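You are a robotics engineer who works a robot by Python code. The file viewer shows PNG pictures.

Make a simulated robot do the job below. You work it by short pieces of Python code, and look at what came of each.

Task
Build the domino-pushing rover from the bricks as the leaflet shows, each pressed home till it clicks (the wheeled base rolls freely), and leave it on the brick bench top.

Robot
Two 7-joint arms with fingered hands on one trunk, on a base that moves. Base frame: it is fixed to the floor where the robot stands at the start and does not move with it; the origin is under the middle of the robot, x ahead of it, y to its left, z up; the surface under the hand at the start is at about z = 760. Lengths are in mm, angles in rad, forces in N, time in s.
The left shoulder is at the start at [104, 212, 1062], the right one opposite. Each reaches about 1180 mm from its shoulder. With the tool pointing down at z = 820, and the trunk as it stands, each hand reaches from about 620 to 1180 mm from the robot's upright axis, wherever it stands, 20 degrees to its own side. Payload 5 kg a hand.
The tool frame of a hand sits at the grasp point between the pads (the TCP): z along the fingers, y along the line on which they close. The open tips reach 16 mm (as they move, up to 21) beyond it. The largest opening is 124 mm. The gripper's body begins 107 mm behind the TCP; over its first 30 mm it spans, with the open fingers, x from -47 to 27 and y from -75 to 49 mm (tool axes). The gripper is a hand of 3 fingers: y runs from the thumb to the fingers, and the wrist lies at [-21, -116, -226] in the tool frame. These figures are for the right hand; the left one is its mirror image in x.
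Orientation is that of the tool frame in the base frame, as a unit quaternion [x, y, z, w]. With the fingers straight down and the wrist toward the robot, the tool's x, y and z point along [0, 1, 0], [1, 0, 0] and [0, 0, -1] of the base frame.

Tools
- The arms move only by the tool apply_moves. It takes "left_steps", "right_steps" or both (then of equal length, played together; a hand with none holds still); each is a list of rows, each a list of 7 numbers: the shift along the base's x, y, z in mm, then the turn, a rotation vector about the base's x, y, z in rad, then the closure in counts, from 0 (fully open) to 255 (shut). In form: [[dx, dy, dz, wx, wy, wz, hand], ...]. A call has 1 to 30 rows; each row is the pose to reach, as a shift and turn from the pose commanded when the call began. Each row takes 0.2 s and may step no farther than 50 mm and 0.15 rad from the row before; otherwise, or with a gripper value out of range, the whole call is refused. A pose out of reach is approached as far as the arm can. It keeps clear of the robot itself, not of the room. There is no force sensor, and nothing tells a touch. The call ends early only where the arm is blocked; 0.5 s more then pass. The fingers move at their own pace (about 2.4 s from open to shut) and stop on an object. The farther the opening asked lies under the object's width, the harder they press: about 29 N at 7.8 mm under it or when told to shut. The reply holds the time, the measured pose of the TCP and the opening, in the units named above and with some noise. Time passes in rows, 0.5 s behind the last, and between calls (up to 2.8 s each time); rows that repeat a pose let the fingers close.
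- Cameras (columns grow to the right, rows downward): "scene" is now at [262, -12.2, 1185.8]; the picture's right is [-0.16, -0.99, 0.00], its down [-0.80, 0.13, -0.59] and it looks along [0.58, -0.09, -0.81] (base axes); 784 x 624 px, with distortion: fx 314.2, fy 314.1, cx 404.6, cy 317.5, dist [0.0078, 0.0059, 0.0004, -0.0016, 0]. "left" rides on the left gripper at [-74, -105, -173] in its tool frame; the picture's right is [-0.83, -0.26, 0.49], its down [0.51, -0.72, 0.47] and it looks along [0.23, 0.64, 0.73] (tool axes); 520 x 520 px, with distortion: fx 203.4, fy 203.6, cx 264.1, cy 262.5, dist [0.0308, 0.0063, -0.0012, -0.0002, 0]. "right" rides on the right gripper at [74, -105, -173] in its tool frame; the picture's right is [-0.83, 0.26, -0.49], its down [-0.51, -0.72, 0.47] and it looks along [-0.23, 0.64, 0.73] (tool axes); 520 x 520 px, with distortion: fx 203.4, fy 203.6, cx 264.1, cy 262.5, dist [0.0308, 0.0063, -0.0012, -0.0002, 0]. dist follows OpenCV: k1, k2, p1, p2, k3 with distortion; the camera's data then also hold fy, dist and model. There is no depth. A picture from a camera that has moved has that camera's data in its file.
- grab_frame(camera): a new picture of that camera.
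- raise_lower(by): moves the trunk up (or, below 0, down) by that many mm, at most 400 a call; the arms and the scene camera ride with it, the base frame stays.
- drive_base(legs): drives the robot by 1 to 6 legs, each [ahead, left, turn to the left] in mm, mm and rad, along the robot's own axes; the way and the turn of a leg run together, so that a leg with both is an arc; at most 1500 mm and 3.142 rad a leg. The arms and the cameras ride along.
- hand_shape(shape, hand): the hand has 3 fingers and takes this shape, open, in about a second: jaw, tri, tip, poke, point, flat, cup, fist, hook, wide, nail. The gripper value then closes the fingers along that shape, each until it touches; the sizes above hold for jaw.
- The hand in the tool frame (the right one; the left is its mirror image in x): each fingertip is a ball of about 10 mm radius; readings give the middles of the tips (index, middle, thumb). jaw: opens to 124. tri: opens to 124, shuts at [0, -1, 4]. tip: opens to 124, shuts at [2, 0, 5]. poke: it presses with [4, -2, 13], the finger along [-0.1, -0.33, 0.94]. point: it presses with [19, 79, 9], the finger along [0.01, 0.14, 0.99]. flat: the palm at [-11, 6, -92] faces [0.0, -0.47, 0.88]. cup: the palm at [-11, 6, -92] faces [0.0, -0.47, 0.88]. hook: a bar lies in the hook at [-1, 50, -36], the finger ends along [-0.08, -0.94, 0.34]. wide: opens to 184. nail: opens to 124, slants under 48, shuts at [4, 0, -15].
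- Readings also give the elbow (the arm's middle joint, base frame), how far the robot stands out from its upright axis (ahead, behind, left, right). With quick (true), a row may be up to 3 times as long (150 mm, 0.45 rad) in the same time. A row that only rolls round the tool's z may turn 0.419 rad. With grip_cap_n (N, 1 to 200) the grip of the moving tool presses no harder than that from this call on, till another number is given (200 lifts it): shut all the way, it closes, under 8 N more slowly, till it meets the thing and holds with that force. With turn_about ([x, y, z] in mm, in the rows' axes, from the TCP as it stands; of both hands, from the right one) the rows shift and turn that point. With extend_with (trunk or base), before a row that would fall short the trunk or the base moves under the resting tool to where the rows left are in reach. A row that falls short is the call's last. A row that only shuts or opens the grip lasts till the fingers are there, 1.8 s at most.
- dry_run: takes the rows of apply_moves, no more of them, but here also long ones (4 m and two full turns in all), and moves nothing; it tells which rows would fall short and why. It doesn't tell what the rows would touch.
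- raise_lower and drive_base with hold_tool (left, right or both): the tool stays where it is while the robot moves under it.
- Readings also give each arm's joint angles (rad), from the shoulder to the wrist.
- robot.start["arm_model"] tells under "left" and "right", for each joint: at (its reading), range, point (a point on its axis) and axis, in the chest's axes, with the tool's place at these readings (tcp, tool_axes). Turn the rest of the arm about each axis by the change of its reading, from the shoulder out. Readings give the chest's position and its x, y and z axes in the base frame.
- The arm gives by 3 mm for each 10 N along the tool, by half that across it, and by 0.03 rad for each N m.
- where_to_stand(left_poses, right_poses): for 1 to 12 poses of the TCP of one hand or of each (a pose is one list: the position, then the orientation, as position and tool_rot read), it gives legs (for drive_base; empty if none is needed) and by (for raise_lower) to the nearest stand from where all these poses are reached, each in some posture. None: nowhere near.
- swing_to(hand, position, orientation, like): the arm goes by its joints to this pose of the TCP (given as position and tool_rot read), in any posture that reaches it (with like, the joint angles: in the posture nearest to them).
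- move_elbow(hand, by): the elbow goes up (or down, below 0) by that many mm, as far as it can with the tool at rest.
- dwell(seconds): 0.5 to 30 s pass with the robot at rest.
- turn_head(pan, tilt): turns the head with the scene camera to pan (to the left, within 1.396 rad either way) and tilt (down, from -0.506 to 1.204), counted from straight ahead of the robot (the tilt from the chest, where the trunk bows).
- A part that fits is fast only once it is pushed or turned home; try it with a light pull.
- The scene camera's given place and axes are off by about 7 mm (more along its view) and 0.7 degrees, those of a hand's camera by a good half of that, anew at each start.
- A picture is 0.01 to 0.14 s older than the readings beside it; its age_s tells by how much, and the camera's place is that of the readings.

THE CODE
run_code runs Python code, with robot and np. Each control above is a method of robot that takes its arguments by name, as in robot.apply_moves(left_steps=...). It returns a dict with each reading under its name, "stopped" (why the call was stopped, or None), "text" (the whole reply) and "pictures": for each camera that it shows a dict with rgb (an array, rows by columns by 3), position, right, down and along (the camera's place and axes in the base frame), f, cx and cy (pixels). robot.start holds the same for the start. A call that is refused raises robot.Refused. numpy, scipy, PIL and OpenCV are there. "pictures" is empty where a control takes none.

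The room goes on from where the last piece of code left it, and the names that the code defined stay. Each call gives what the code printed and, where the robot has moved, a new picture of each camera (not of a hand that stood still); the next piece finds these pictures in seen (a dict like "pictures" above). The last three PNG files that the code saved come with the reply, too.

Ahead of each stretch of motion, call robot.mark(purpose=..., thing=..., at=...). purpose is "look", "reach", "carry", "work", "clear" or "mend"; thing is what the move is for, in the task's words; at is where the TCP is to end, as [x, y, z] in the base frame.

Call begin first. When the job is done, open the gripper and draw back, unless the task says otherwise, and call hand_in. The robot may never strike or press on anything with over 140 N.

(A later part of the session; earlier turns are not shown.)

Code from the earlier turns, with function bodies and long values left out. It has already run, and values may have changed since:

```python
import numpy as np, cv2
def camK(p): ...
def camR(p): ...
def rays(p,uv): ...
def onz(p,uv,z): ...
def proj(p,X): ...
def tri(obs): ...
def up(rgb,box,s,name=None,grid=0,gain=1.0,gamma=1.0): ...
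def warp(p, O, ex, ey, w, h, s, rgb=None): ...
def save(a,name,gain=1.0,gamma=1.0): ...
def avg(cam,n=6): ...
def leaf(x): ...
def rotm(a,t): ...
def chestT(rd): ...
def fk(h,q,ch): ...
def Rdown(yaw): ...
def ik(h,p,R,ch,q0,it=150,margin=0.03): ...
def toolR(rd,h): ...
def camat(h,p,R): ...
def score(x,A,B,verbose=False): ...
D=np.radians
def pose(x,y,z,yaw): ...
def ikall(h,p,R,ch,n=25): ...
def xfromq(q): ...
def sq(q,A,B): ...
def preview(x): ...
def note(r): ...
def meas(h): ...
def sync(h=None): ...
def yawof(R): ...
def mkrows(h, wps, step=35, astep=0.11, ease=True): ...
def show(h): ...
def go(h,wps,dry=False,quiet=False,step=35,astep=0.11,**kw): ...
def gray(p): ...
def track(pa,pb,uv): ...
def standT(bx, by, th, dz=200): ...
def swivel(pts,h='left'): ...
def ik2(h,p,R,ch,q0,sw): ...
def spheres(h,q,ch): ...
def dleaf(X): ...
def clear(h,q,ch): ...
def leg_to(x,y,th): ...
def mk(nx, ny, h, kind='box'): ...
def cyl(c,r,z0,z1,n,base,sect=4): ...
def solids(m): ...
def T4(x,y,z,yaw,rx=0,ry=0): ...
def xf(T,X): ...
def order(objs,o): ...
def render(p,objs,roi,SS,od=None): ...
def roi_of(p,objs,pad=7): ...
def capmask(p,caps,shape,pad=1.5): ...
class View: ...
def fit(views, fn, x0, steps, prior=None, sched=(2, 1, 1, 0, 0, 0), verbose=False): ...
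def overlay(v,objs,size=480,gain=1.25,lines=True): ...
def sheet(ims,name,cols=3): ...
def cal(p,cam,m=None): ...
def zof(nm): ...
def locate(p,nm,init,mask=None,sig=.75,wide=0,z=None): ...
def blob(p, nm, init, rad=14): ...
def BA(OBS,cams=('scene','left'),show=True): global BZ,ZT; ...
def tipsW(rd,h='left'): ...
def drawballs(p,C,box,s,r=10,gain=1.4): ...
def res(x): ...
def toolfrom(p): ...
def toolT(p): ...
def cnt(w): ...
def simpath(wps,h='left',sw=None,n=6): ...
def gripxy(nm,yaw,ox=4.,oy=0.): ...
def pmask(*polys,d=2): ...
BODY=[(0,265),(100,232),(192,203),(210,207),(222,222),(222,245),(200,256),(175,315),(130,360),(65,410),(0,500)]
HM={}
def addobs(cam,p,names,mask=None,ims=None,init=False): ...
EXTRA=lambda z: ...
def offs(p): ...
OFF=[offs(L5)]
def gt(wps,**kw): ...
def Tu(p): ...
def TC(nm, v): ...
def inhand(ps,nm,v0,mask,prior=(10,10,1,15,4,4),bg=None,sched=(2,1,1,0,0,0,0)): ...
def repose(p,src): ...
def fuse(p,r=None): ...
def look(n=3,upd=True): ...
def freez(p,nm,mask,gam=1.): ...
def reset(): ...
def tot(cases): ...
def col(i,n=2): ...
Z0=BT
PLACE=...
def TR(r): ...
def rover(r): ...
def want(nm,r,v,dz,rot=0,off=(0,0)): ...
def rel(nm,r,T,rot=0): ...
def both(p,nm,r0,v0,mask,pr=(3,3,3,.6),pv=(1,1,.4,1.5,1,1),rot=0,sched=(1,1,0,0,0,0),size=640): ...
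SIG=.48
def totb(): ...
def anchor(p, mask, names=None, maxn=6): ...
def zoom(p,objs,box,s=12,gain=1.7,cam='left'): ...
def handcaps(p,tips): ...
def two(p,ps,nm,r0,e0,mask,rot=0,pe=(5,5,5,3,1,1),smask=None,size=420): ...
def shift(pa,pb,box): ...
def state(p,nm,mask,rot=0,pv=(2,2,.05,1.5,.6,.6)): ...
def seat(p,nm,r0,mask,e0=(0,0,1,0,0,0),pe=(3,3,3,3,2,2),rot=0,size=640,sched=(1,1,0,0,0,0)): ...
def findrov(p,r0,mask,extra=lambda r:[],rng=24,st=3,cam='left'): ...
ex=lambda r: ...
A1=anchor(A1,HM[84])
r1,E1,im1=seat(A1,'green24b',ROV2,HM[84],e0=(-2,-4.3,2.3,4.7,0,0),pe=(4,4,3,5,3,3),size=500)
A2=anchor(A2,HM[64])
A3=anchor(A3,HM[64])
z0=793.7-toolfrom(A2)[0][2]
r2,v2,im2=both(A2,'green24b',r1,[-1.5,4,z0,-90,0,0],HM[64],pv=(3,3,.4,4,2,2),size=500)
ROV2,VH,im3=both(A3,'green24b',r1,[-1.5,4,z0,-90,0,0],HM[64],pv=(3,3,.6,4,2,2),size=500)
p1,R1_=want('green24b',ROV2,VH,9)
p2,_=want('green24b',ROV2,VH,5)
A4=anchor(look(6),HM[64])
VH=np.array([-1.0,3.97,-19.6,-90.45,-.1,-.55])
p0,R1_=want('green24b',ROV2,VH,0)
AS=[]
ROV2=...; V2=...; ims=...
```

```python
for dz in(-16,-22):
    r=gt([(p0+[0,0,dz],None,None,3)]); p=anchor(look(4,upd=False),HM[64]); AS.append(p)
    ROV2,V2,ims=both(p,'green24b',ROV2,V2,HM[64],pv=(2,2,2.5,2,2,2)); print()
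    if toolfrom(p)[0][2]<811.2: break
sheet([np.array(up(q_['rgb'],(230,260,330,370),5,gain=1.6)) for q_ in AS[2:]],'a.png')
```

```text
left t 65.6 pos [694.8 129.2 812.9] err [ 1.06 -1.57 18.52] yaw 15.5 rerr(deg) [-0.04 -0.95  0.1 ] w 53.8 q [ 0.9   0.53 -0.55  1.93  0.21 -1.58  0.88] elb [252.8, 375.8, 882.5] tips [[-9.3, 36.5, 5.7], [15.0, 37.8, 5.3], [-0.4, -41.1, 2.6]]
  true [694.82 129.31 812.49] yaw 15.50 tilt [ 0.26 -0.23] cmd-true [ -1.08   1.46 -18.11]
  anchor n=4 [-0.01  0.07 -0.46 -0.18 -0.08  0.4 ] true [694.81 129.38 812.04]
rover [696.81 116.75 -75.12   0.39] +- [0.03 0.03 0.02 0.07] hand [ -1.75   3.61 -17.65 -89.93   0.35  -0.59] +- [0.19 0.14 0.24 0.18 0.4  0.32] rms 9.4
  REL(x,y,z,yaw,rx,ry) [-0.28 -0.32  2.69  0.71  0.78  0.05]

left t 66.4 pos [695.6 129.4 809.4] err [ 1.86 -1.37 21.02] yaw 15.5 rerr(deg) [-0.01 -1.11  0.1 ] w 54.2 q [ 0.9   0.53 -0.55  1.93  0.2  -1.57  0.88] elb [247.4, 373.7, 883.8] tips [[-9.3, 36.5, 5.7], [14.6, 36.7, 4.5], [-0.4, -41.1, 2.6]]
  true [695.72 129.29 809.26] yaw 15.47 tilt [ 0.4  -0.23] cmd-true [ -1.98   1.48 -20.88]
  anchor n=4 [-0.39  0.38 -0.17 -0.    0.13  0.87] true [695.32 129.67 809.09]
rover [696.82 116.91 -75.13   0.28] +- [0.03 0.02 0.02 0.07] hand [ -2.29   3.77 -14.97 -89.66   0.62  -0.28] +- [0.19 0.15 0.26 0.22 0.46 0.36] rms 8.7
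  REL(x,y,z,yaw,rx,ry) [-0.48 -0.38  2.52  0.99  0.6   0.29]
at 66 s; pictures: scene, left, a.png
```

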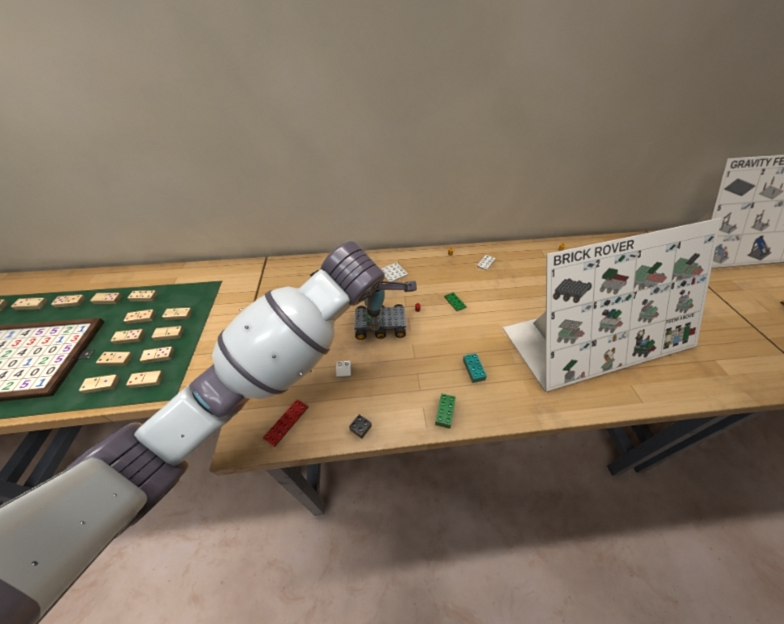

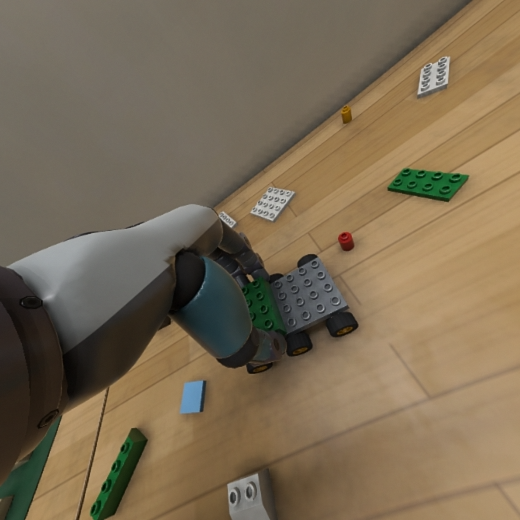

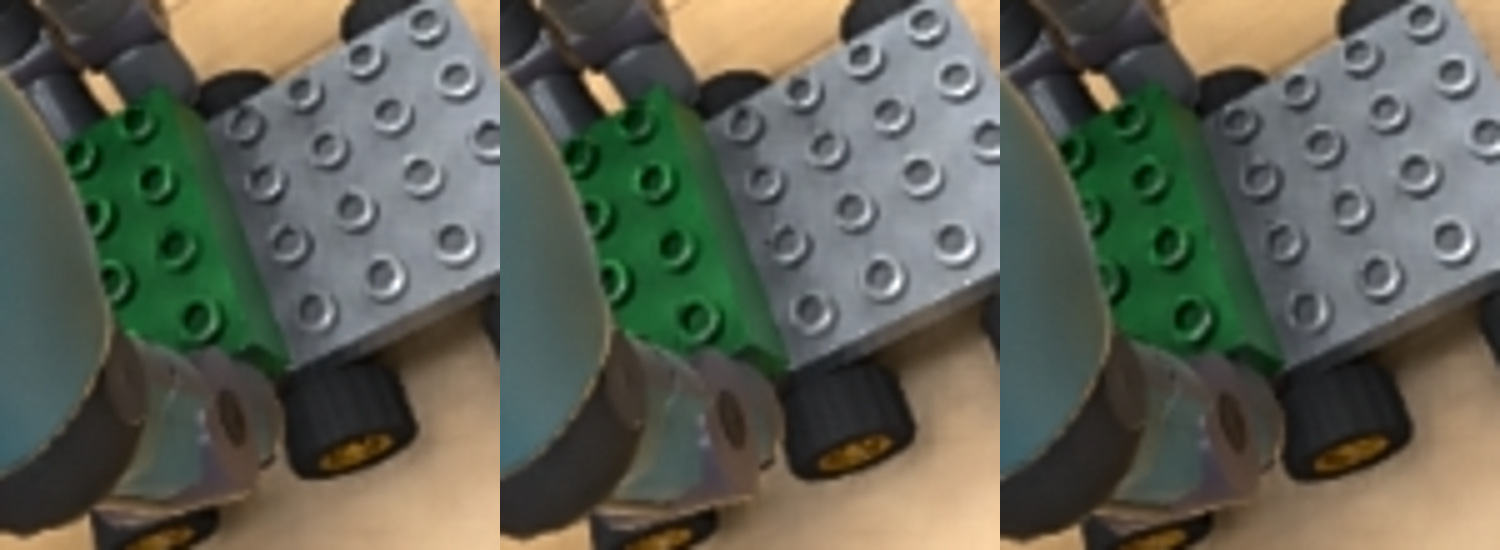

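```python
r=gt([(p0+[0,0,-3],None,None,5),(p0+[0,0,3],None,None,2)]); p=anchor(look(6,upd=False),HM[64]); AS.append(p)
ROV2,V2,ims=both(p,'green24b',ROV2,V2,HM[64],pr=(3,3,3,4),pv=(2,2,2.5,2,2,2)); sheet(ims,'a.png')
```

```text
left t 68.4 pos [693.7 129.5 815.4] err [-0.04 -1.27  2.02] yaw 15.5 rerr(deg) [ 0.13 -0.35  0.1 ] w 53.0 q [ 0.91  0.54 -0.55  1.94  0.22 -1.6   0.88] elb [251.3, 378.9, 890.8] tips [[-9.3, 36.5, 5.7], [15.1, 37.1, 5.0], [-0.4, -41.1, 2.6]]
  true [693.85 129.59 815.32] yaw 15.53 tilt [-0.39 -0.03] cmd-true [-0.11  1.18 -1.94]
  anchor n=4 [ 0.44  0.58 -0.09 -0.07 -0.1   0.57] true [694.29 130.17 815.23]
rover [696.53 117.68 -75.11   0.26] +- [0.03 0.03 0.02 0.07] hand [ -3.05   2.97 -14.82 -89.4    0.01   0.74] +- [0.18 0.14 0.24 0.18 0.41 0.3 ] rms 9.1
  REL(x,y,z,yaw,rx,ry) [ 0.39 -2.27  8.89  1.26 -1.11  0.08]
at 68 s; pictures: scene, right, left, a.png
```

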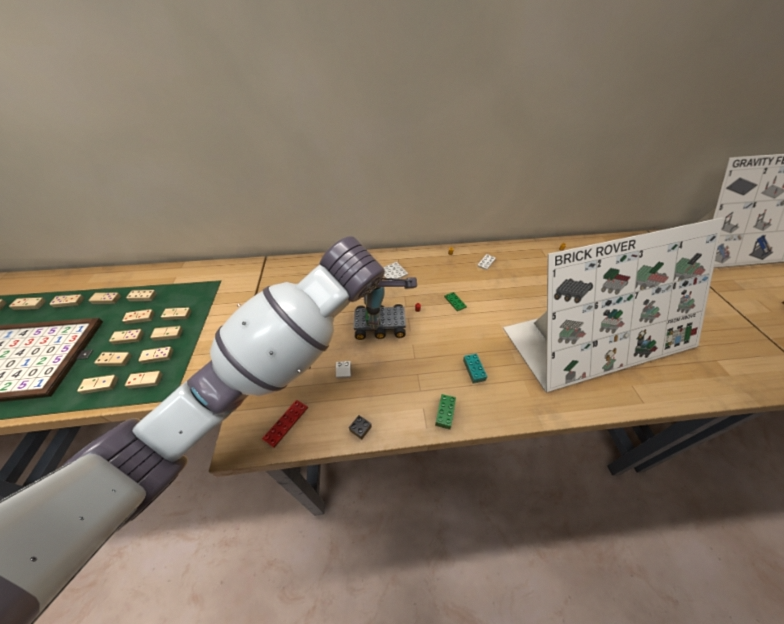

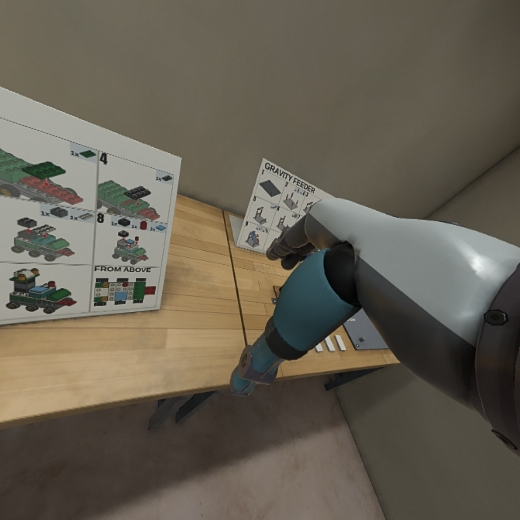

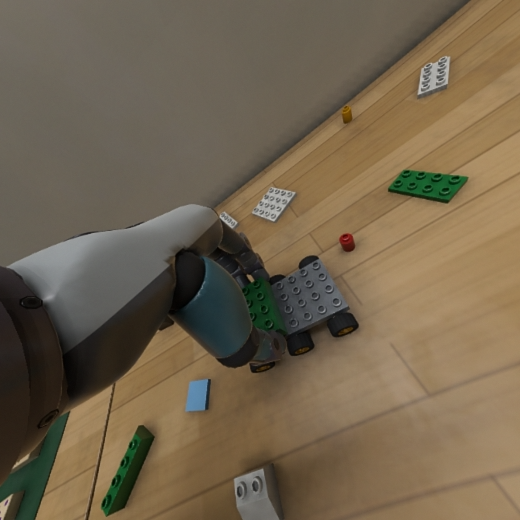

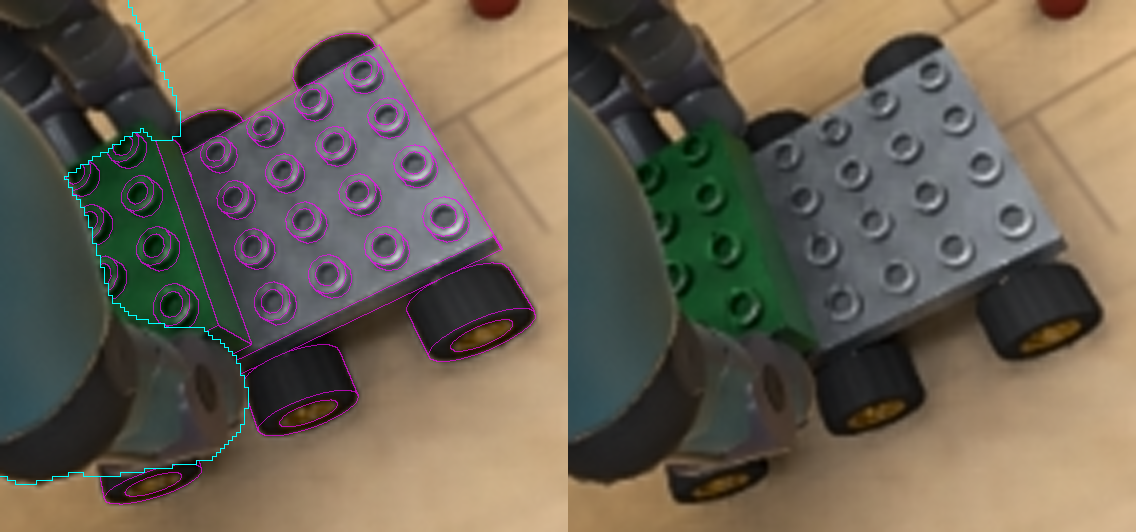

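```python
robot.mark(purpose='mend',thing='green 2x4 brick',at=[686.,161.,807.])
PLACE['green24b']=(col(0),0,Z0); PLACE['green24a']=(col(2),0,Z0)
OFF[0]=offs(AS[-1]); VH=V2.copy(); print(VH)
pa=toolfrom(AS[-1])[0]; p1,R1_=want('green24b',ROV2,VH,14); p2,_=want('green24b',ROV2,VH,5.5)
r=gt([(np.r_[pa[:2],p1[2]],None,None,6),(p1,R1_,None,14),(p2,R1_,None,4)]); B1=anchor(look(6),HM[64]); OFF[0]=offs(B1)
ROV2,V2,ims=both(B1,'green24b',ROV2,VH,HM[64],pv=(1,1,.5,1,1,1)); sheet(ims,'a.png')
```

```text
[ -3.05   2.97 -14.82 -89.4    0.01   0.74]
left t 70.0 pos [686.8 162.6 811.8] err [-0.48  0.08  1.75] yaw 14.4 rerr(deg) [ 0.03 -0.06  0.22] w 53.0 q [ 0.86  0.59 -0.51  1.96  0.25 -1.55  0.85] elb [232.6, 403.9, 890.8] tips [[-9.3, 36.5, 5.7], [15.1, 37.1, 5.0], [-0.4, -41.1, 2.6]]
  true [686.44 162.63 811.68] yaw 14.43 tilt [0.45 0.08] cmd-true [ 0.84 -0.11 -1.63]
  anchor n=4 [ 0.67 -0.01 -0.11 -0.21 -0.11  1.25] true [687.12 162.62 811.57]
rover [696.59 118.12 -75.17   0.11] +- [0.03 0.02 0.02 0.05] hand [ -3.     3.07 -14.88 -89.43   0.29   0.72] +- [0.16 0.13 0.21 0.19 0.4  0.3 ] rms 10.2
  REL(x,y,z,yaw,rx,ry) [-0.56 -0.75  5.27  0.23 -0.26  0.24]
at 70 s; pictures: scene, left, a.png
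```

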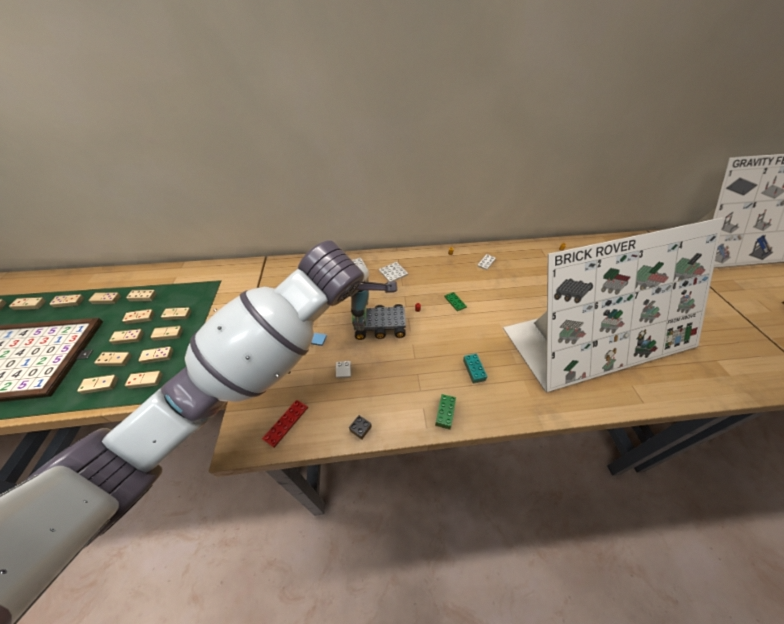

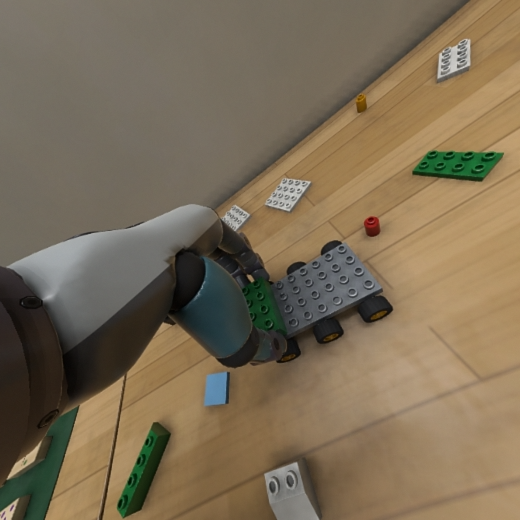

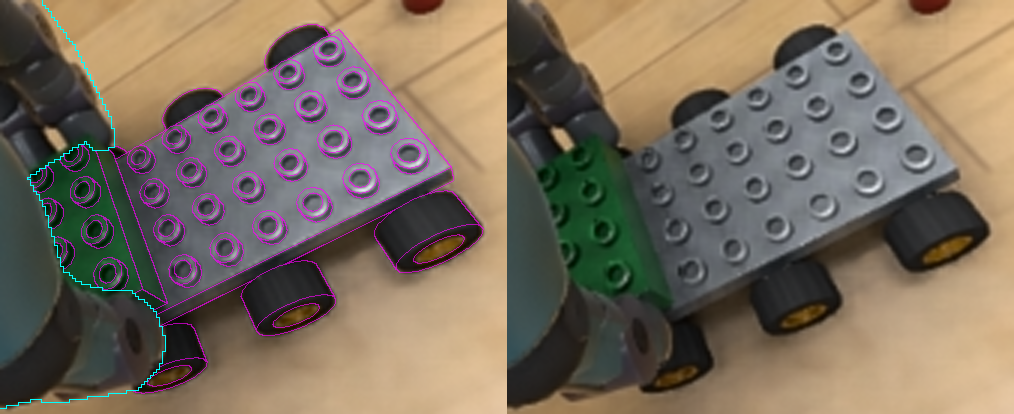

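```python
VH=(V2+VH)/2; p0,R1_=want('green24b',ROV2,VH,0)
r=gt([(p0+[0,0,3.6],R1_,None,1)],quiet=True); B2=anchor(look(6),HM[64]); OFF[0]=offs(B2)
ROV2,V2,ims=both(B2,'green24b',ROV2,VH,HM[64],pv=(.5,.5,.2,.5,.5,.5)); VH=(V2+VH)/2; p0,R1_=want('green24b',ROV2,VH,0); BS=[]
robot.mark(purpose='work',thing='green 2x4 brick',at=[float(v) for v in p0])
for dz in(1,-7):
    r=gt([(p0+[0,0,dz],R1_,None,1.5 if dz>0 else 2.5)],quiet=True); p=anchor(look(4,upd=False),HM[64]); BS.append(p)
    ROV2,V2,ims=both(p,'green24b',ROV2,VH,HM[64],pv=(2,2,1.,2,2,2)); print()
sheet([np.array(up(q_['rgb'],(230,240,390,370),4.5,gain=1.6)) for q_ in BS],'a.png')
```

```text
true [689.06 160.68 810.49] yaw 13.86 tilt [0.83 0.14] cmd-true [-0.99  1.56 -2.12]
  anchor n=4 [-0.06  0.78 -0.1  -0.2  -0.26  1.86] true [689.   161.47 810.39]
rover [697.13 116.7  -75.14  -0.08] +- [0.03 0.02 0.02 0.05] hand [ -2.87   3.17 -14.89 -89.43   0.26   0.77] +- [0.13 0.1  0.16 0.19 0.32 0.27] rms 10.0
  REL(x,y,z,yaw,rx,ry) [-0.59  0.89  4.24 -0.32  0.08  0.18]
  true [688.75 160.82 809.87] yaw 13.94 tilt [0.86 0.13] cmd-true [-1.3   0.78 -4.76]
  anchor n=4 [-0.05  0.38  0.19 -0.47 -0.57  1.08] true [688.7  161.19 810.05]
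rover [697.12 116.44 -75.12   0.11] +- [0.03 0.02 0.02 0.05] hand [ -2.24   3.43 -15.19 -89.41   0.32   1.02] +- [0.21 0.14 0.27 0.23 0.47 0.37] rms 9.8
  REL(x,y,z,yaw,rx,ry) [-0.91  1.23  3.42 -0.28 -0.12  0.2 ]

  true [688.1  159.38 810.37] yaw 14.36 tilt [ 0.96 -0.22] cmd-true [ -0.66   2.22 -13.26]
  anchor n=4 [ 0.41  1.34 -0.87  0.39  0.22  1.28] true [688.51 160.71 809.5 ]
rover [697.13 116.12 -75.08   0.17] +- [0.03 0.02 0.02 0.05] hand [ -1.77   3.8  -14.92 -89.74   0.8    0.98] +- [0.21 0.16 0.28 0.22 0.45 0.36] rms 9.7
  REL(x,y,z,yaw,rx,ry) [-1.14  1.49  3.06 -0.24 -0.11  0.38]
at 73 s; pictures: scene, a.png
```

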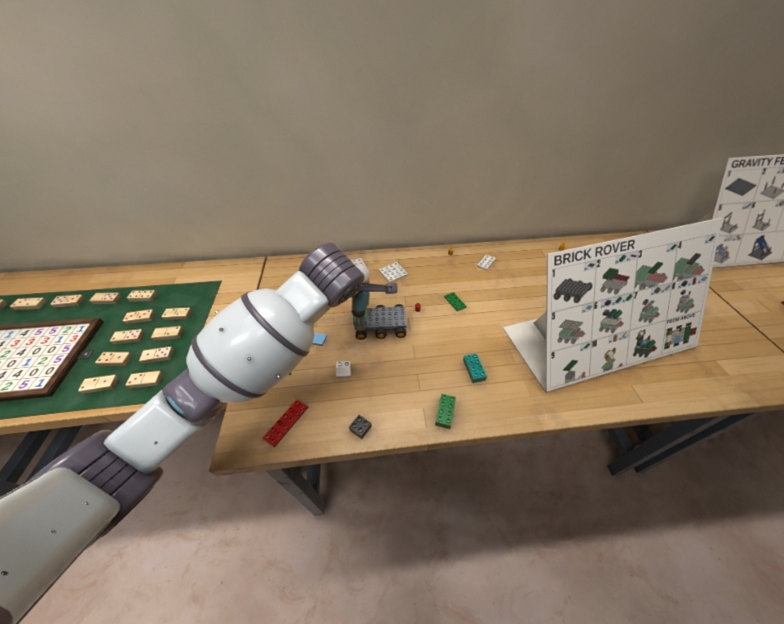

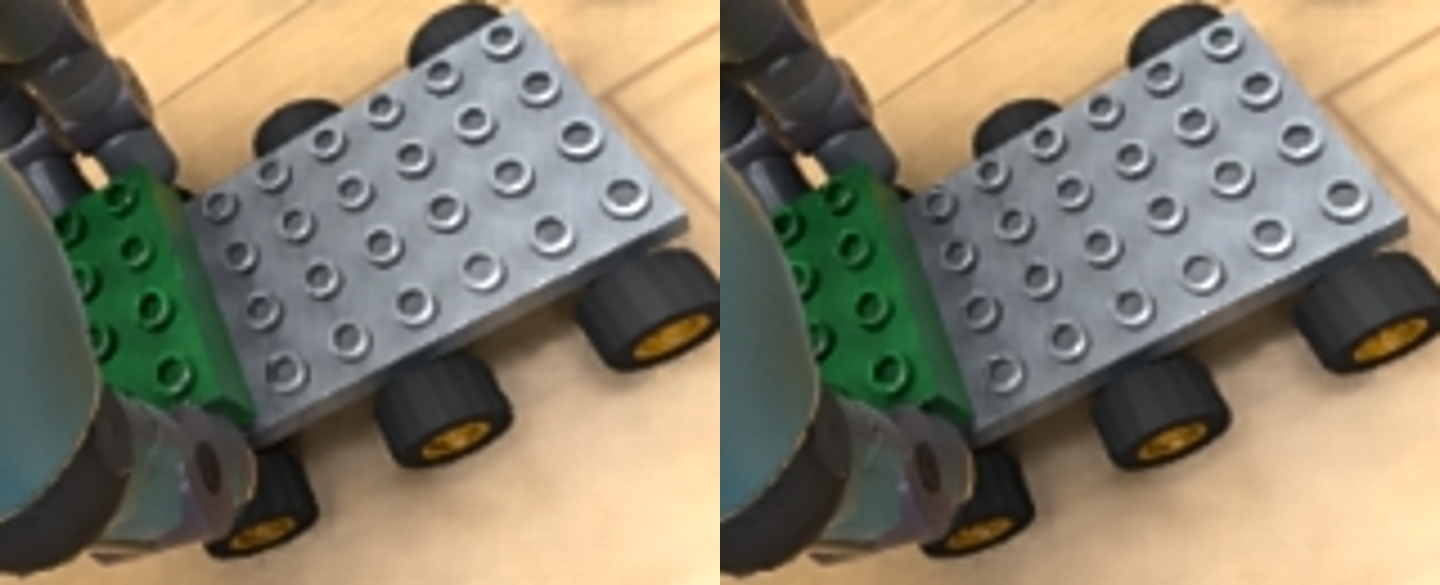

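```python
robot.mark(purpose='mend',thing='green 2x4 brick',at=[float(p0[0]),float(p0[1]),814.5])
r=gt([(p0+[0,0,2.5],None,None,4),(None,None,cnt(76)),(p0+[0,0,8.3],None,None,3)]); B3=anchor(look(6),HM[84]|HM[64]); OFF[0]=offs(B3)
ex=lambda r:[('green24b',TR(r)@T4(*PLACE['green24b'],0)@T4(0,0,2.5,0))]
ROV2=findrov(B3,ROV2,HM[84]|HM[64],ex,rng=15)
ROV2,E,ims=seat(B3,'green24b',ROV2,HM[84]|HM[64],e0=(0,0,2.5,0,0,0),pe=(4,4,3,5,3,3),sched=(2,1,1,0,0,0,0)); sheet(ims,'a.png')
```

```text
left t 75.3 pos [688.4 161.1 811.6] err [ 0.95 -0.5  -0.81] yaw 14.4 rerr(deg) [-0.08 -0.21  0.14] w 75.2 q [ 0.86  0.59 -0.5   1.97  0.25 -1.54  0.85] elb [234.9, 402.9, 891.6] tips [[-9.8, 48.3, 5.5], [16.2, 46.9, 4.7], [-0.7, -48.9, 3.0]]
  true [688.72 161.26 812.72] yaw 14.41 tilt [ 0.81 -0.18] cmd-true [-1.28  0.34 -0.31]
  anchor n=4 [-0.14  0.54  0.31  0.11 -0.01  0.33] true [688.58 161.8  813.04]
  roll search [(0.166, 0.0), (0.285, -3.0), (0.362, 3.0), (0.375, -6.0)]
rover [696.98 116.75 -75.03   0.08] SEAT green24b [ 0.61 -1.33  7.15  0.49 -2.3   0.88] +- [0.13 0.18 0.25 0.17 0.27 0.38] rms 10.2
at 75 s; pictures: scene, left, a.png
```

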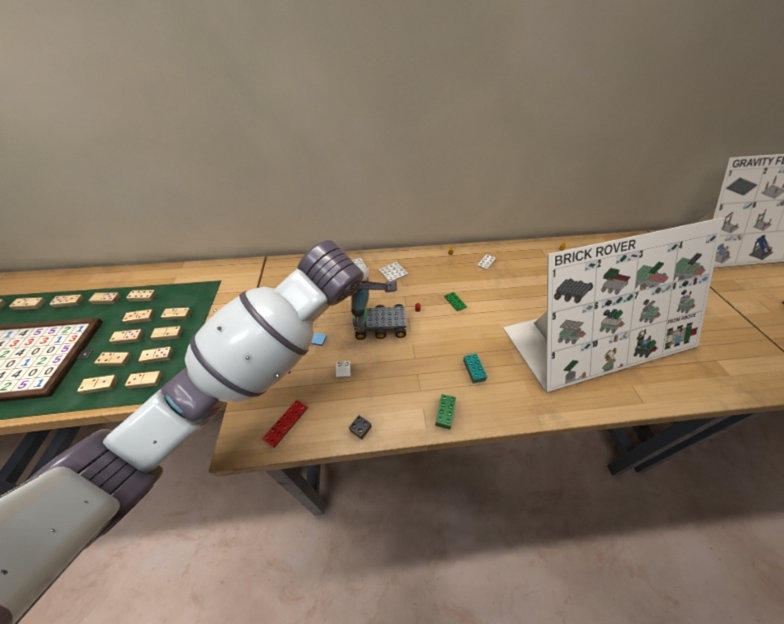

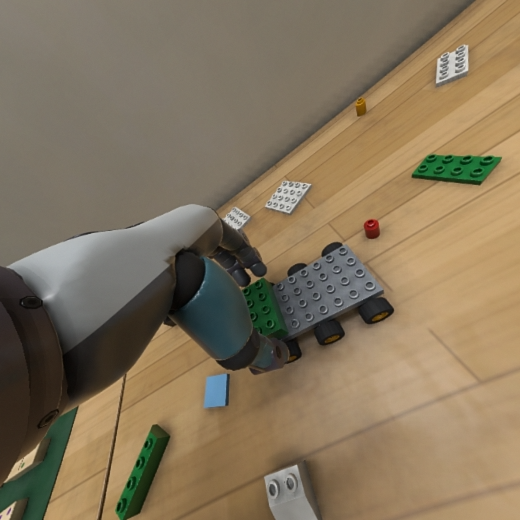

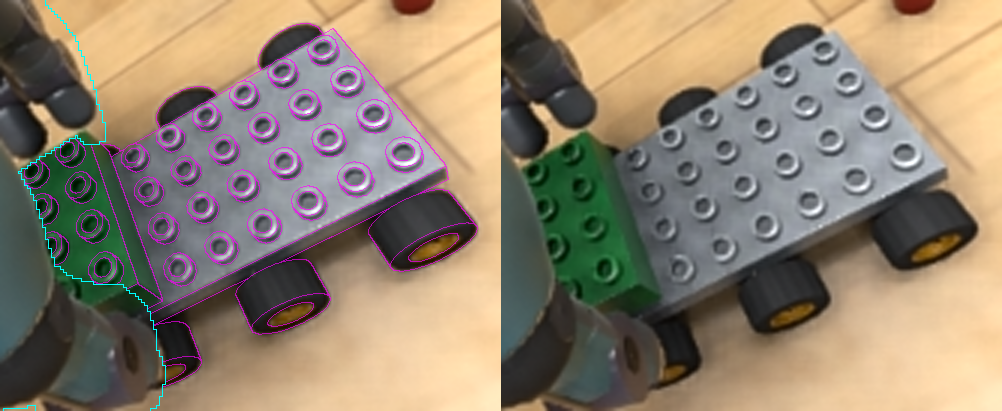

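```python
B3=dict(B3); B3['rgb']=avg('left',10)['rgb']
up(B3['rgb'],(225,255,325,375),9,'b.png',grid=10,gain=1.6)
HM[76]=pmask(BODY,[(170,250),(205,254),(228,275),(244,300),(251,324),(258,333),(266,337),(276,336),(284,344),(287,354),(285,363),(277,369),(253,373),(246,365),(230,368),(214,358),(170,315)],[(200,210),(222,220),(245,232),(258,249),(266,268),(261,276),(250,276),(248,282),(242,286),(234,283),(225,272),(200,256)],d=1)
def zscan(p,nm,r0,mask,e0,ray,zs=(0,1,2,3,4,5,6,7)):
    o=[]
    for z in zs:
        e=np.array(e0,float); e[:3]+=np.array(ray)*(z-e[2])
        def fn(x,k):
            xx,yy,zz=PLACE[nm]; return rover(x[:4])+[(nm,TR(x[:4])@T4(xx,yy,zz,0)@TC(nm,x[4:]))]
        x0=np.r_[r0,e]; vw=View(cal(p,'left'),fn(x0,0),mask=mask,sig=SIG,pad=7,SS=5)
        x,sd=fit([vw],fn,x0,(.3,.3,.3,.3,.3,.3,.3,.6,1,1),prior=np.r_[5,5,3,.3,3,3,.01,3,.01,.01],sched=(0,0,0))
        o.append((z,round(float(vw.cost),4),np.round(x[[4,5,7]],1).tolist()))
    print(o)
zscan(B3,'green24b',ROV2,HM[76],[-1.2,1.4,2.5,0,0,0],[.4,-.58,1])
PLACE['green24b']=(col(2),0,Z0); zscan(A1,'green24b',r1,HM[84],[-1.8,-4.45,2.3,4.8,0,0],[.4,-.58,1]); PLACE['green24b']=(col(0),0,Z0)
ROV2,E,ims=seat(B3,'green24b',ROV2,HM[76],e0=(-1,1.4,2.5,0,0,0),pe=(4,4,3,5,3,3),sched=(0,0,0,0,0),size=900); sheet(ims[:1],'a.png')
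```

```text
[(0, 0.2702, [-2.1, 3.6, -0.3]), (1, 0.2691, [-1.7, 2.9, -0.2]), (2, 0.2684, [-1.3, 2.3, -0.2]), (3, 0.2681, [-0.9, 1.7, -0.1]), (4, 0.269, [-0.6, 1.0, -0.0]), (5, 0.2711, [-0.2, 0.4, 0.0]), (6, 0.2736, [0.2, -0.3, 0.2]), (7, 0.2762, [0.5, -0.9, 0.2])]
[(0, 0.2483, [-2.9, -3.0, 4.7]), (1, 0.2452, [-2.4, -3.7, 4.7]), (2, 0.2428, [-1.9, -4.3, 4.9]), (3, 0.2421, [-1.5, -4.9, 4.9]), (4, 0.2421, [-1.0, -5.5, 5.0]), (5, 0.2434, [-0.6, -6.1, 5.1]), (6, 0.247, [-0.1, -6.8, 5.2]), (7, 0.2511, [0.3, -7.4, 5.3])]
rover [697.02 116.75 -75.03  -0.01] SEAT green24b [-0.94  1.5   3.22  0.03 -0.41  0.3 ] +- [0.11 0.15 0.23 0.15 0.19 0.36] rms 10.1
at 75 s; pictures: b.png, a.png
```

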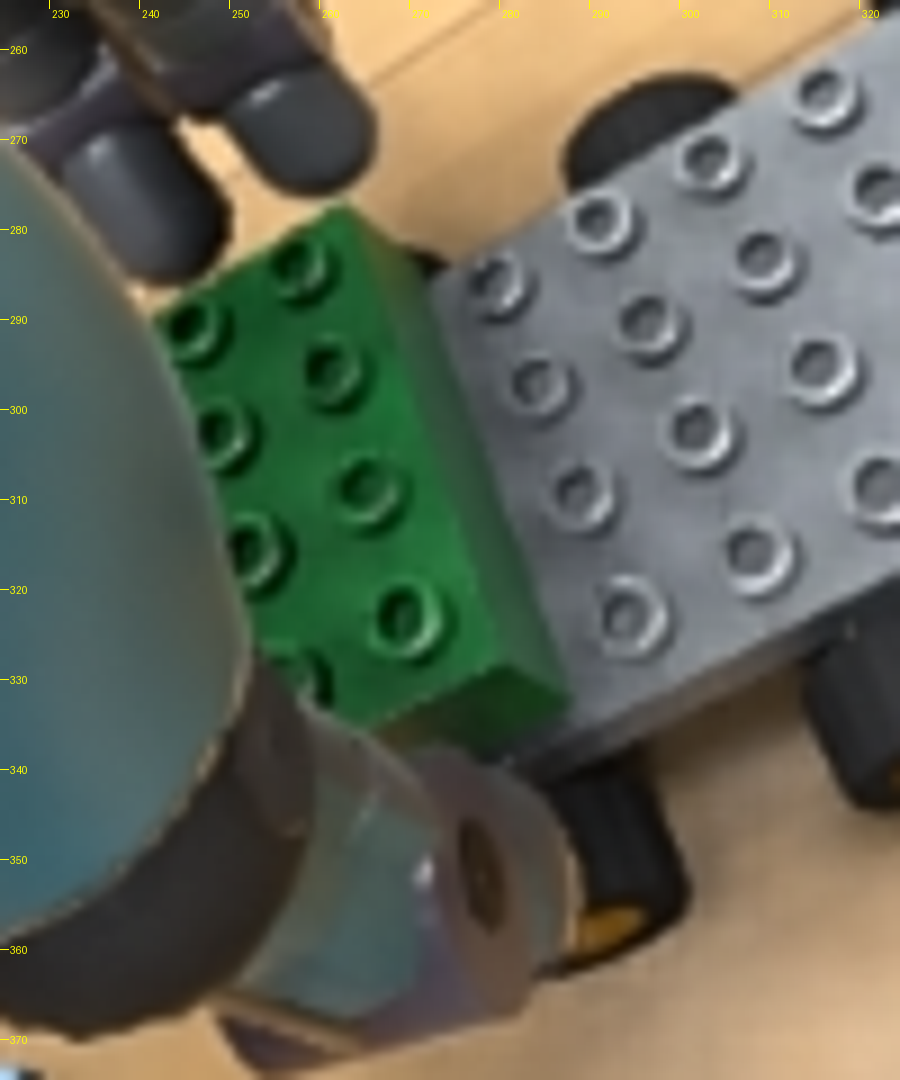

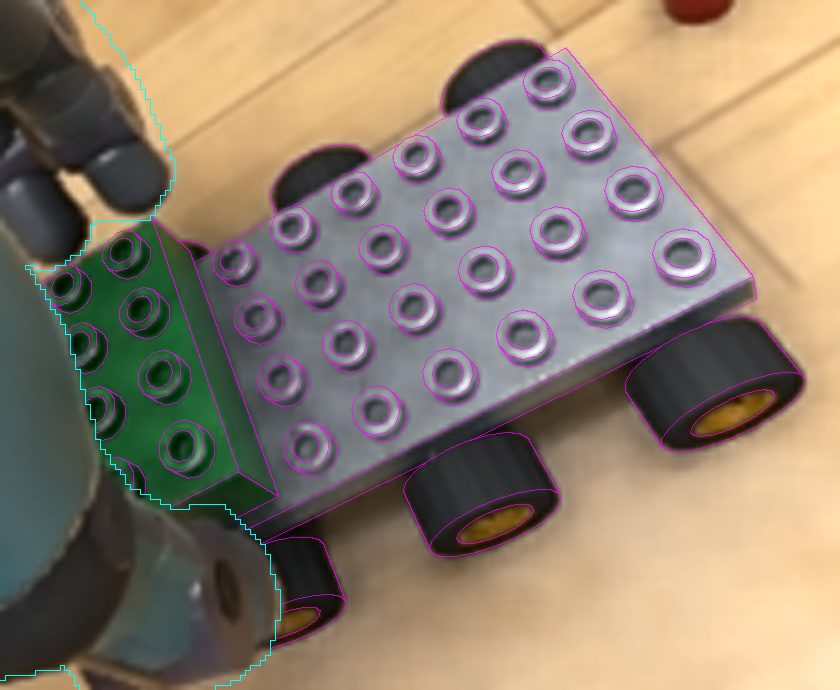

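```python
Tb=TR(ROV2)@T4(*PLACE['green24b'],0); Rt=Rdown(D(14.9)); pt=Tb[:3,3]+Rt@np.array([74,95,0]); pt[2]=846; pa=toolfrom(B3)[0]
robot.mark(purpose='look',thing='green 2x4 brick on the base',at=[float(v) for v in pt])
r=gt([(np.r_[pa[:2],846],Rt,None,14),(pt,None,None,30)]); B4=anchor(look(10),HM[76]); OFF[0]=offs(B4)
def multi(ps,masks,nm,r0,e0,pe=(4,4,4,5,3,3),size=700,sched=(1,0,0,0,0,0)):
    n=len(ps)
    def fn(x,k):
        r=x[4*k:4*k+4]; xx,yy,zz=PLACE[nm]; return [o for o in rover(r) if o[0]!=nm]+[(nm,TR(r)@T4(xx,yy,zz,0)@TC(nm,x[4*n:]))]
    x0=np.r_[np.tile(np.r_[r0[:3],0],n),e0]
    vs=[View(cal(p,'left'),fn(x0,k),mask=masks[k],sig=SIG,pad=7,SS=5) for k,p in enumerate(ps)]
    x,sd=fit(vs,fn,x0,np.r_[np.tile([.3,.3,.3,.3],n),.3,.3,.3,.6,1,1],prior=np.r_[np.tile([3,3,3,.5],n),pe],sched=sched)
    print('rover',x[:4*n],'REL',x[4*n:],'+-',sd[4*n:]); return x,[overlay(v,fn(x,k),size) for k,v in enumerate(vs)]
x,ims=multi([B3,B4],[HM[76],HM[76]],'green24b',ROV2,E); sheet(ims,'a.png')
up(B4['rgb'],(320,320,500,500),6,'b.png',gain=1.3)
```

```text
left t 77.2 pos [755.4 259.9 845.6] err [-0.87  1.03  0.22] yaw 14.7 rerr(deg) [ 0.1   0.   -0.01] w 75.2 q [ 0.96  0.66 -0.43  1.78  0.4  -1.46  0.71] elb [259.8, 432.2, 936.9] tips [[-9.8, 48.3, 5.5], [16.2, 46.9, 4.7], [-0.7, -48.9, 3.0]]
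  true [755.15 259.81 846.02] yaw 14.73 tilt [-0.23  0.12] cmd-true [ 1.13 -0.95 -0.64]
  anchor n=3 [-0.52  0.25 -0.78  0.14  0.24  0.84] true [754.63 260.06 845.24]
rover [696.98 116.75 -75.05   0.11 696.8  116.49 -75.2    0.43] REL [-0.57  1.01  3.76 -0.04 -0.39 -0.06] +- [0.05 0.03 0.07 0.05 0.14 0.21]
at 77 s; pictures: scene, left, a.png, b.png
```

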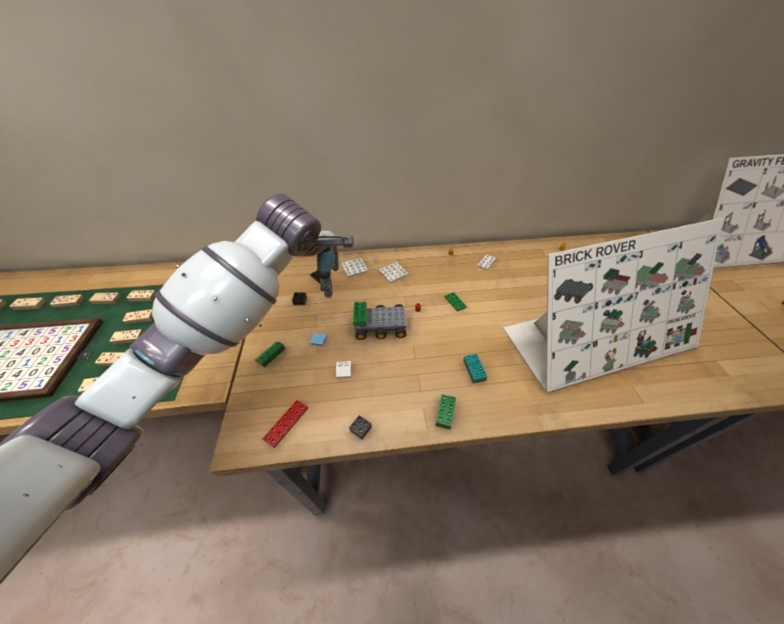

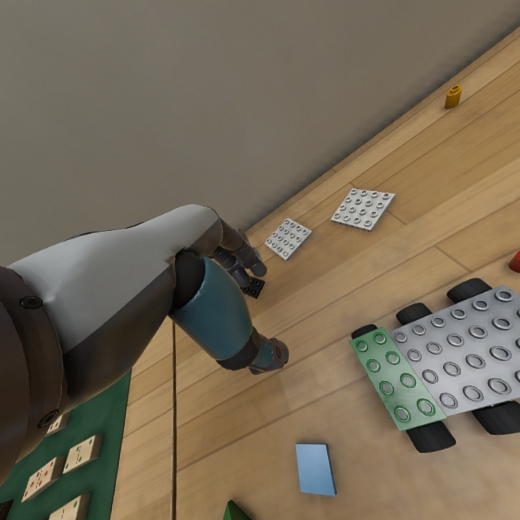

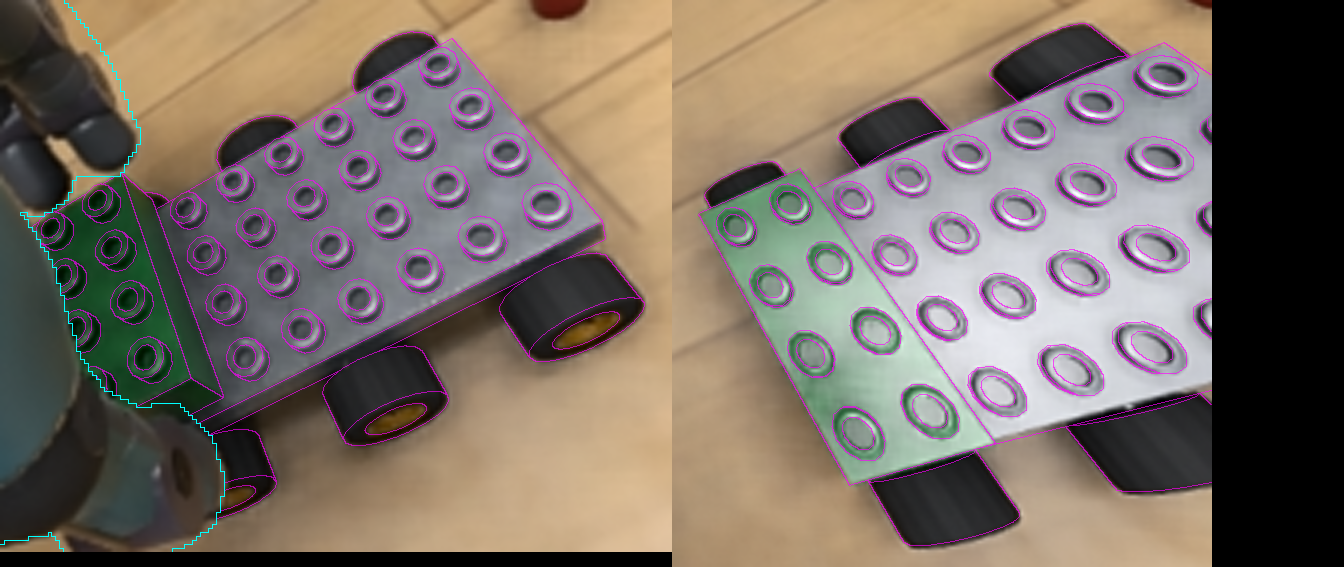

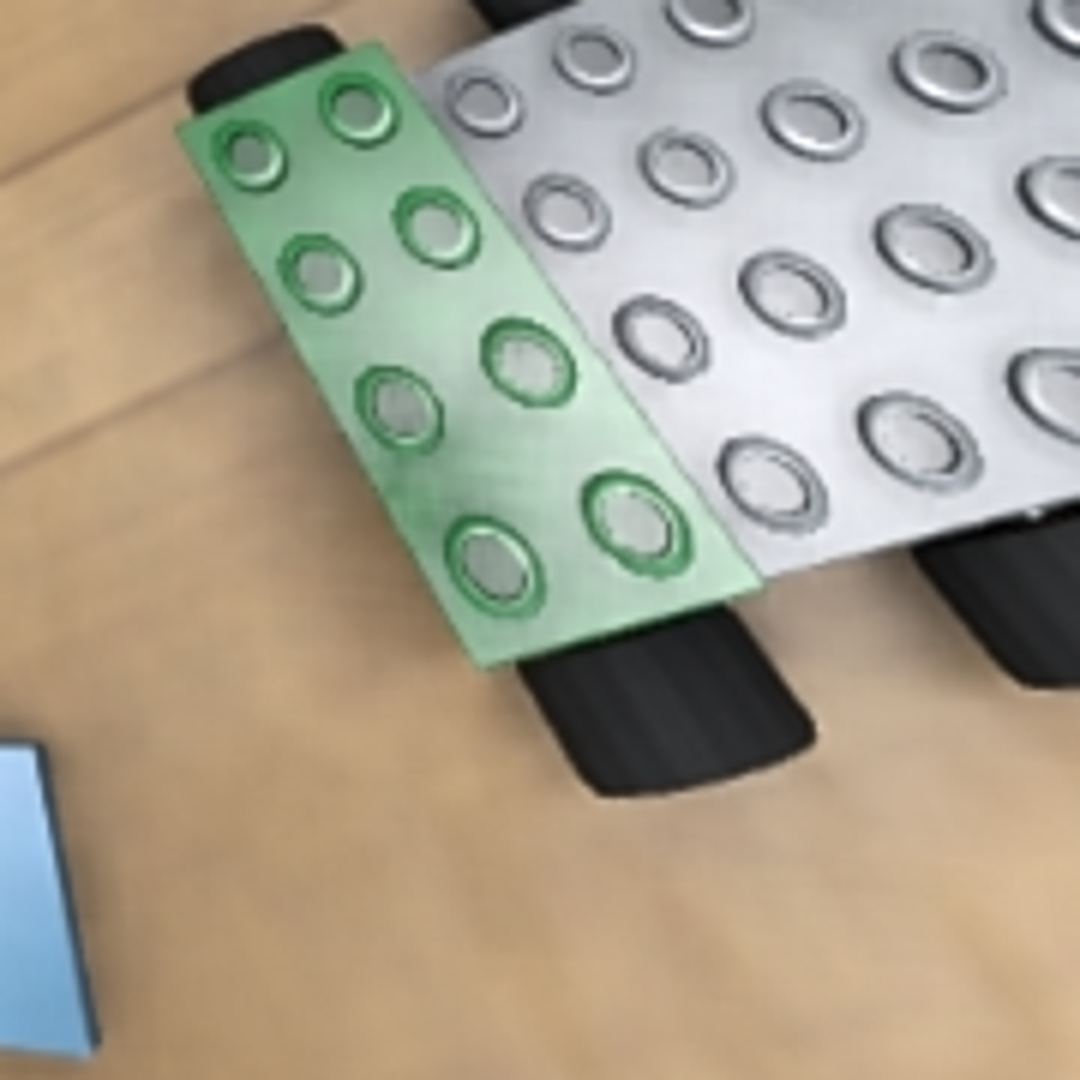

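```python
ROV2=np.r_[x[:3],0]; EB=x[8:].copy(); H0=3.8
Tb=TR(ROV2)@T4(*PLACE['green24b'],0)@TC('green24b',EB); Re=Rdown(D(ROV2[2]+90)); ce=Tb[:3,3]-Re@np.array([4,-0.5,0]); print(ce)
robot.mark(purpose='mend',thing='green 2x4 brick',at=[float(ce[0]),float(ce[1]),815.])
r=gt([(np.r_[ce[:2],846],Re,cnt(80),28),(np.r_[ce[:2],826],None,None,10),(np.r_[ce[:2],815.2],None,None,5),(None,None,None)]); C1=anchor(look(6),HM[84]|HM[76]); OFF[0]=offs(C1)
r1,E1,im1=seat(C1,'green24b',ROV2,HM[84]|HM[76],e0=EB,pe=(2,2,.02,2,.02,.02),sched=(0,0,0,0),size=500)
r=gt([(None,None,255),(None,None,None)]); C2=anchor(look(6,upd=False),HM[64])
z0=(TR(r1)[2,3]+Z0+3.76)-toolfrom(C2)[0][2]; print(z0)
r2,v2,im2=both(C2,'green24b',r1,[-1.5,4,z0,-90,0,0],HM[64],pr=(3,3,3,.05),pv=(3,3,.02,4,1,1),size=500); sheet([im1[0],im2[0]],'a.png')
```

```text
[686.87 160.17 795.05]
left t 79.7 pos [688.1 158.4 817.4] err [-0.42 -0.57  2.06] yaw 14.9 rerr(deg) [ 0.25  0.09 -0.03] w 79.7 q [ 0.88  0.58 -0.52  1.96  0.25 -1.57  0.85] elb [236.4, 400.4, 892.7] tips [[-9.3, 48.7, 5.0], [15.7, 49.3, 4.7], [0.1, -51.1, 2.8]]
  true [687.81 158.56 817.23] yaw 14.88 tilt [-0.06  0.21] cmd-true [ 0.71  0.41 -1.89]
  anchor n=4 [-0.28  0.38 -1.01  0.16  0.27  0.65] true [687.52 158.94 816.22]
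rover [697.14 116.71 -75.07   0.3 ] SEAT green24b [-0.58  1.19  3.76 -0.21 -0.4  -0.06] +- [0.06 0.06 0.02 0.14 0.02 0.02] rms 9.7
left t 81.4 pos [688.4 158.3 817.4] err [-0.12 -0.67  2.06] yaw 14.9 rerr(deg) [ 0.25  0.09 -0.03] w 56.5 q [ 0.88  0.58 -0.52  1.96  0.25 -1.57  0.85] elb [236.4, 400.4, 892.7] tips [[-7.8, 37.2, 4.5], [15.9, 36.7, 3.6], [-0.1, -39.4, 2.7]]
  true [688.02 158.51 817.2 ] yaw 14.87 tilt [-0.06  0.21] cmd-true [ 0.5   0.46 -1.87]
  anchor n=4 [-0.2   0.3  -1.    0.09  0.23  0.68] true [687.82 158.81 816.2 ]
-20.847403167582797
rover [697.19 117.06 -74.95   0.11] +- [0.02 0.02 0.02 0.04] hand [ -1.01   6.03 -20.85 -89.74  -0.68  -0.42] +- [0.09 0.1  0.02 0.2  0.38 0.3 ] rms 9.6
  REL(x,y,z,yaw,rx,ry) [-0.75  0.87  3.98  0.12  0.4  -0.45]
at 81 s; pictures: scene, left, a.png
```

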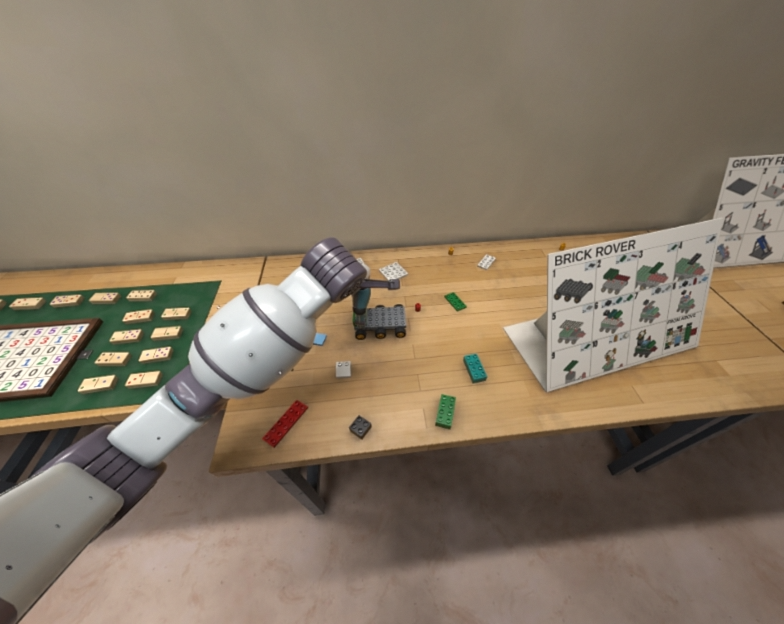

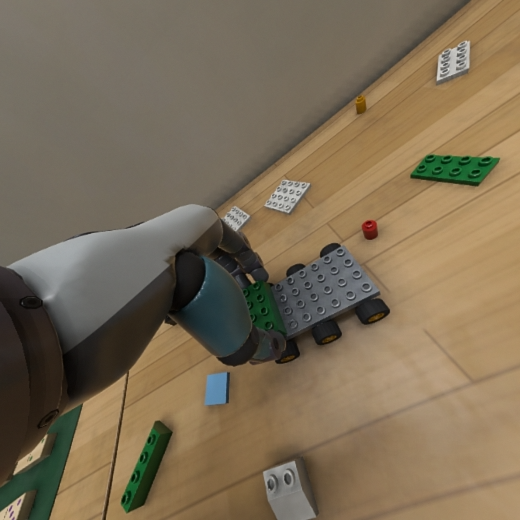

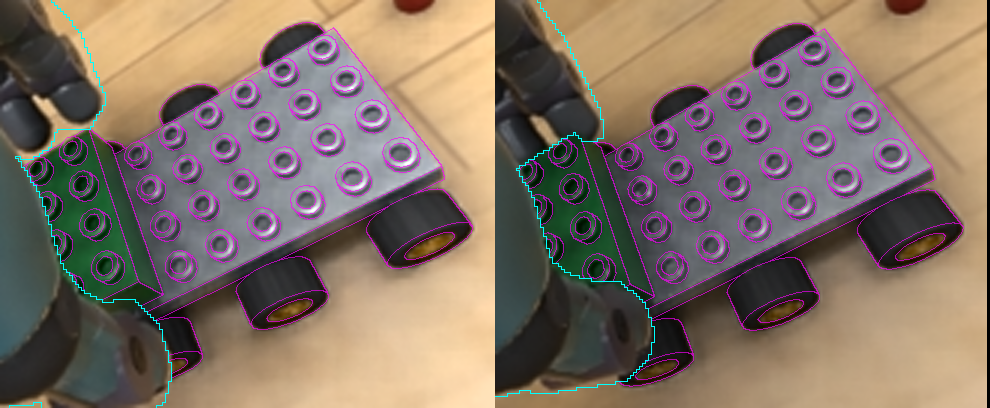

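```python
VH=v2.copy(); VH[2]+=-.15; VH[4:]*=.5; ROV2=r2.copy(); OFF[0]=offs(C2); pa=toolfrom(C2)[0]
p0,R1_=want('green24b',ROV2,VH,0)
r=gt([(pa+[0,0,7],None,None,4),(p0+[0,0,11],R1_,None,3),(p0+[0,0,6],None,None,2.5),(None,None,None),(None,None,None)]); C3=anchor(look(6),HM[64]); OFF[0]=offs(C3)
ROV2,V2,ims=both(C3,'green24b',ROV2,VH,HM[64],pr=(3,3,3,.3),pv=(1,1,.1,1,.5,.5)); sheet(ims,'a.png')
```

```text
left t 82.9 pos [689.  158.1 819.1] err [1.01 0.15 1.61] yaw 14.9 rerr(deg) [ 0.19 -0.13  0.1 ] w 54.8 q [ 0.88  0.58 -0.51  1.96  0.25 -1.57  0.85] elb [239.5, 401.7, 893.6] tips [[-8.9, 38.2, 4.5], [14.9, 37.9, 3.6], [-0.1, -39.4, 2.7]]
  true [688.72 158.21 819.34] yaw 14.84 tilt [-0.06  0.19] cmd-true [-0.73 -0.26 -1.84]
  anchor n=4 [-0.67  0.26 -0.68  0.04  0.23  1.  ] true [688.05 158.47 818.66]
rover [697.18 117.04 -75.     0.15] +- [0.03 0.02 0.02 0.06] hand [ -0.85   5.71 -20.98 -90.15  -0.98  -0.46] +- [0.09 0.1  0.09 0.17 0.32 0.25] rms 9.7
  REL(x,y,z,yaw,rx,ry) [ 0.01  1.13  6.26 -0.25  0.44 -0.77]
at 83 s; pictures: scene, a.png
```

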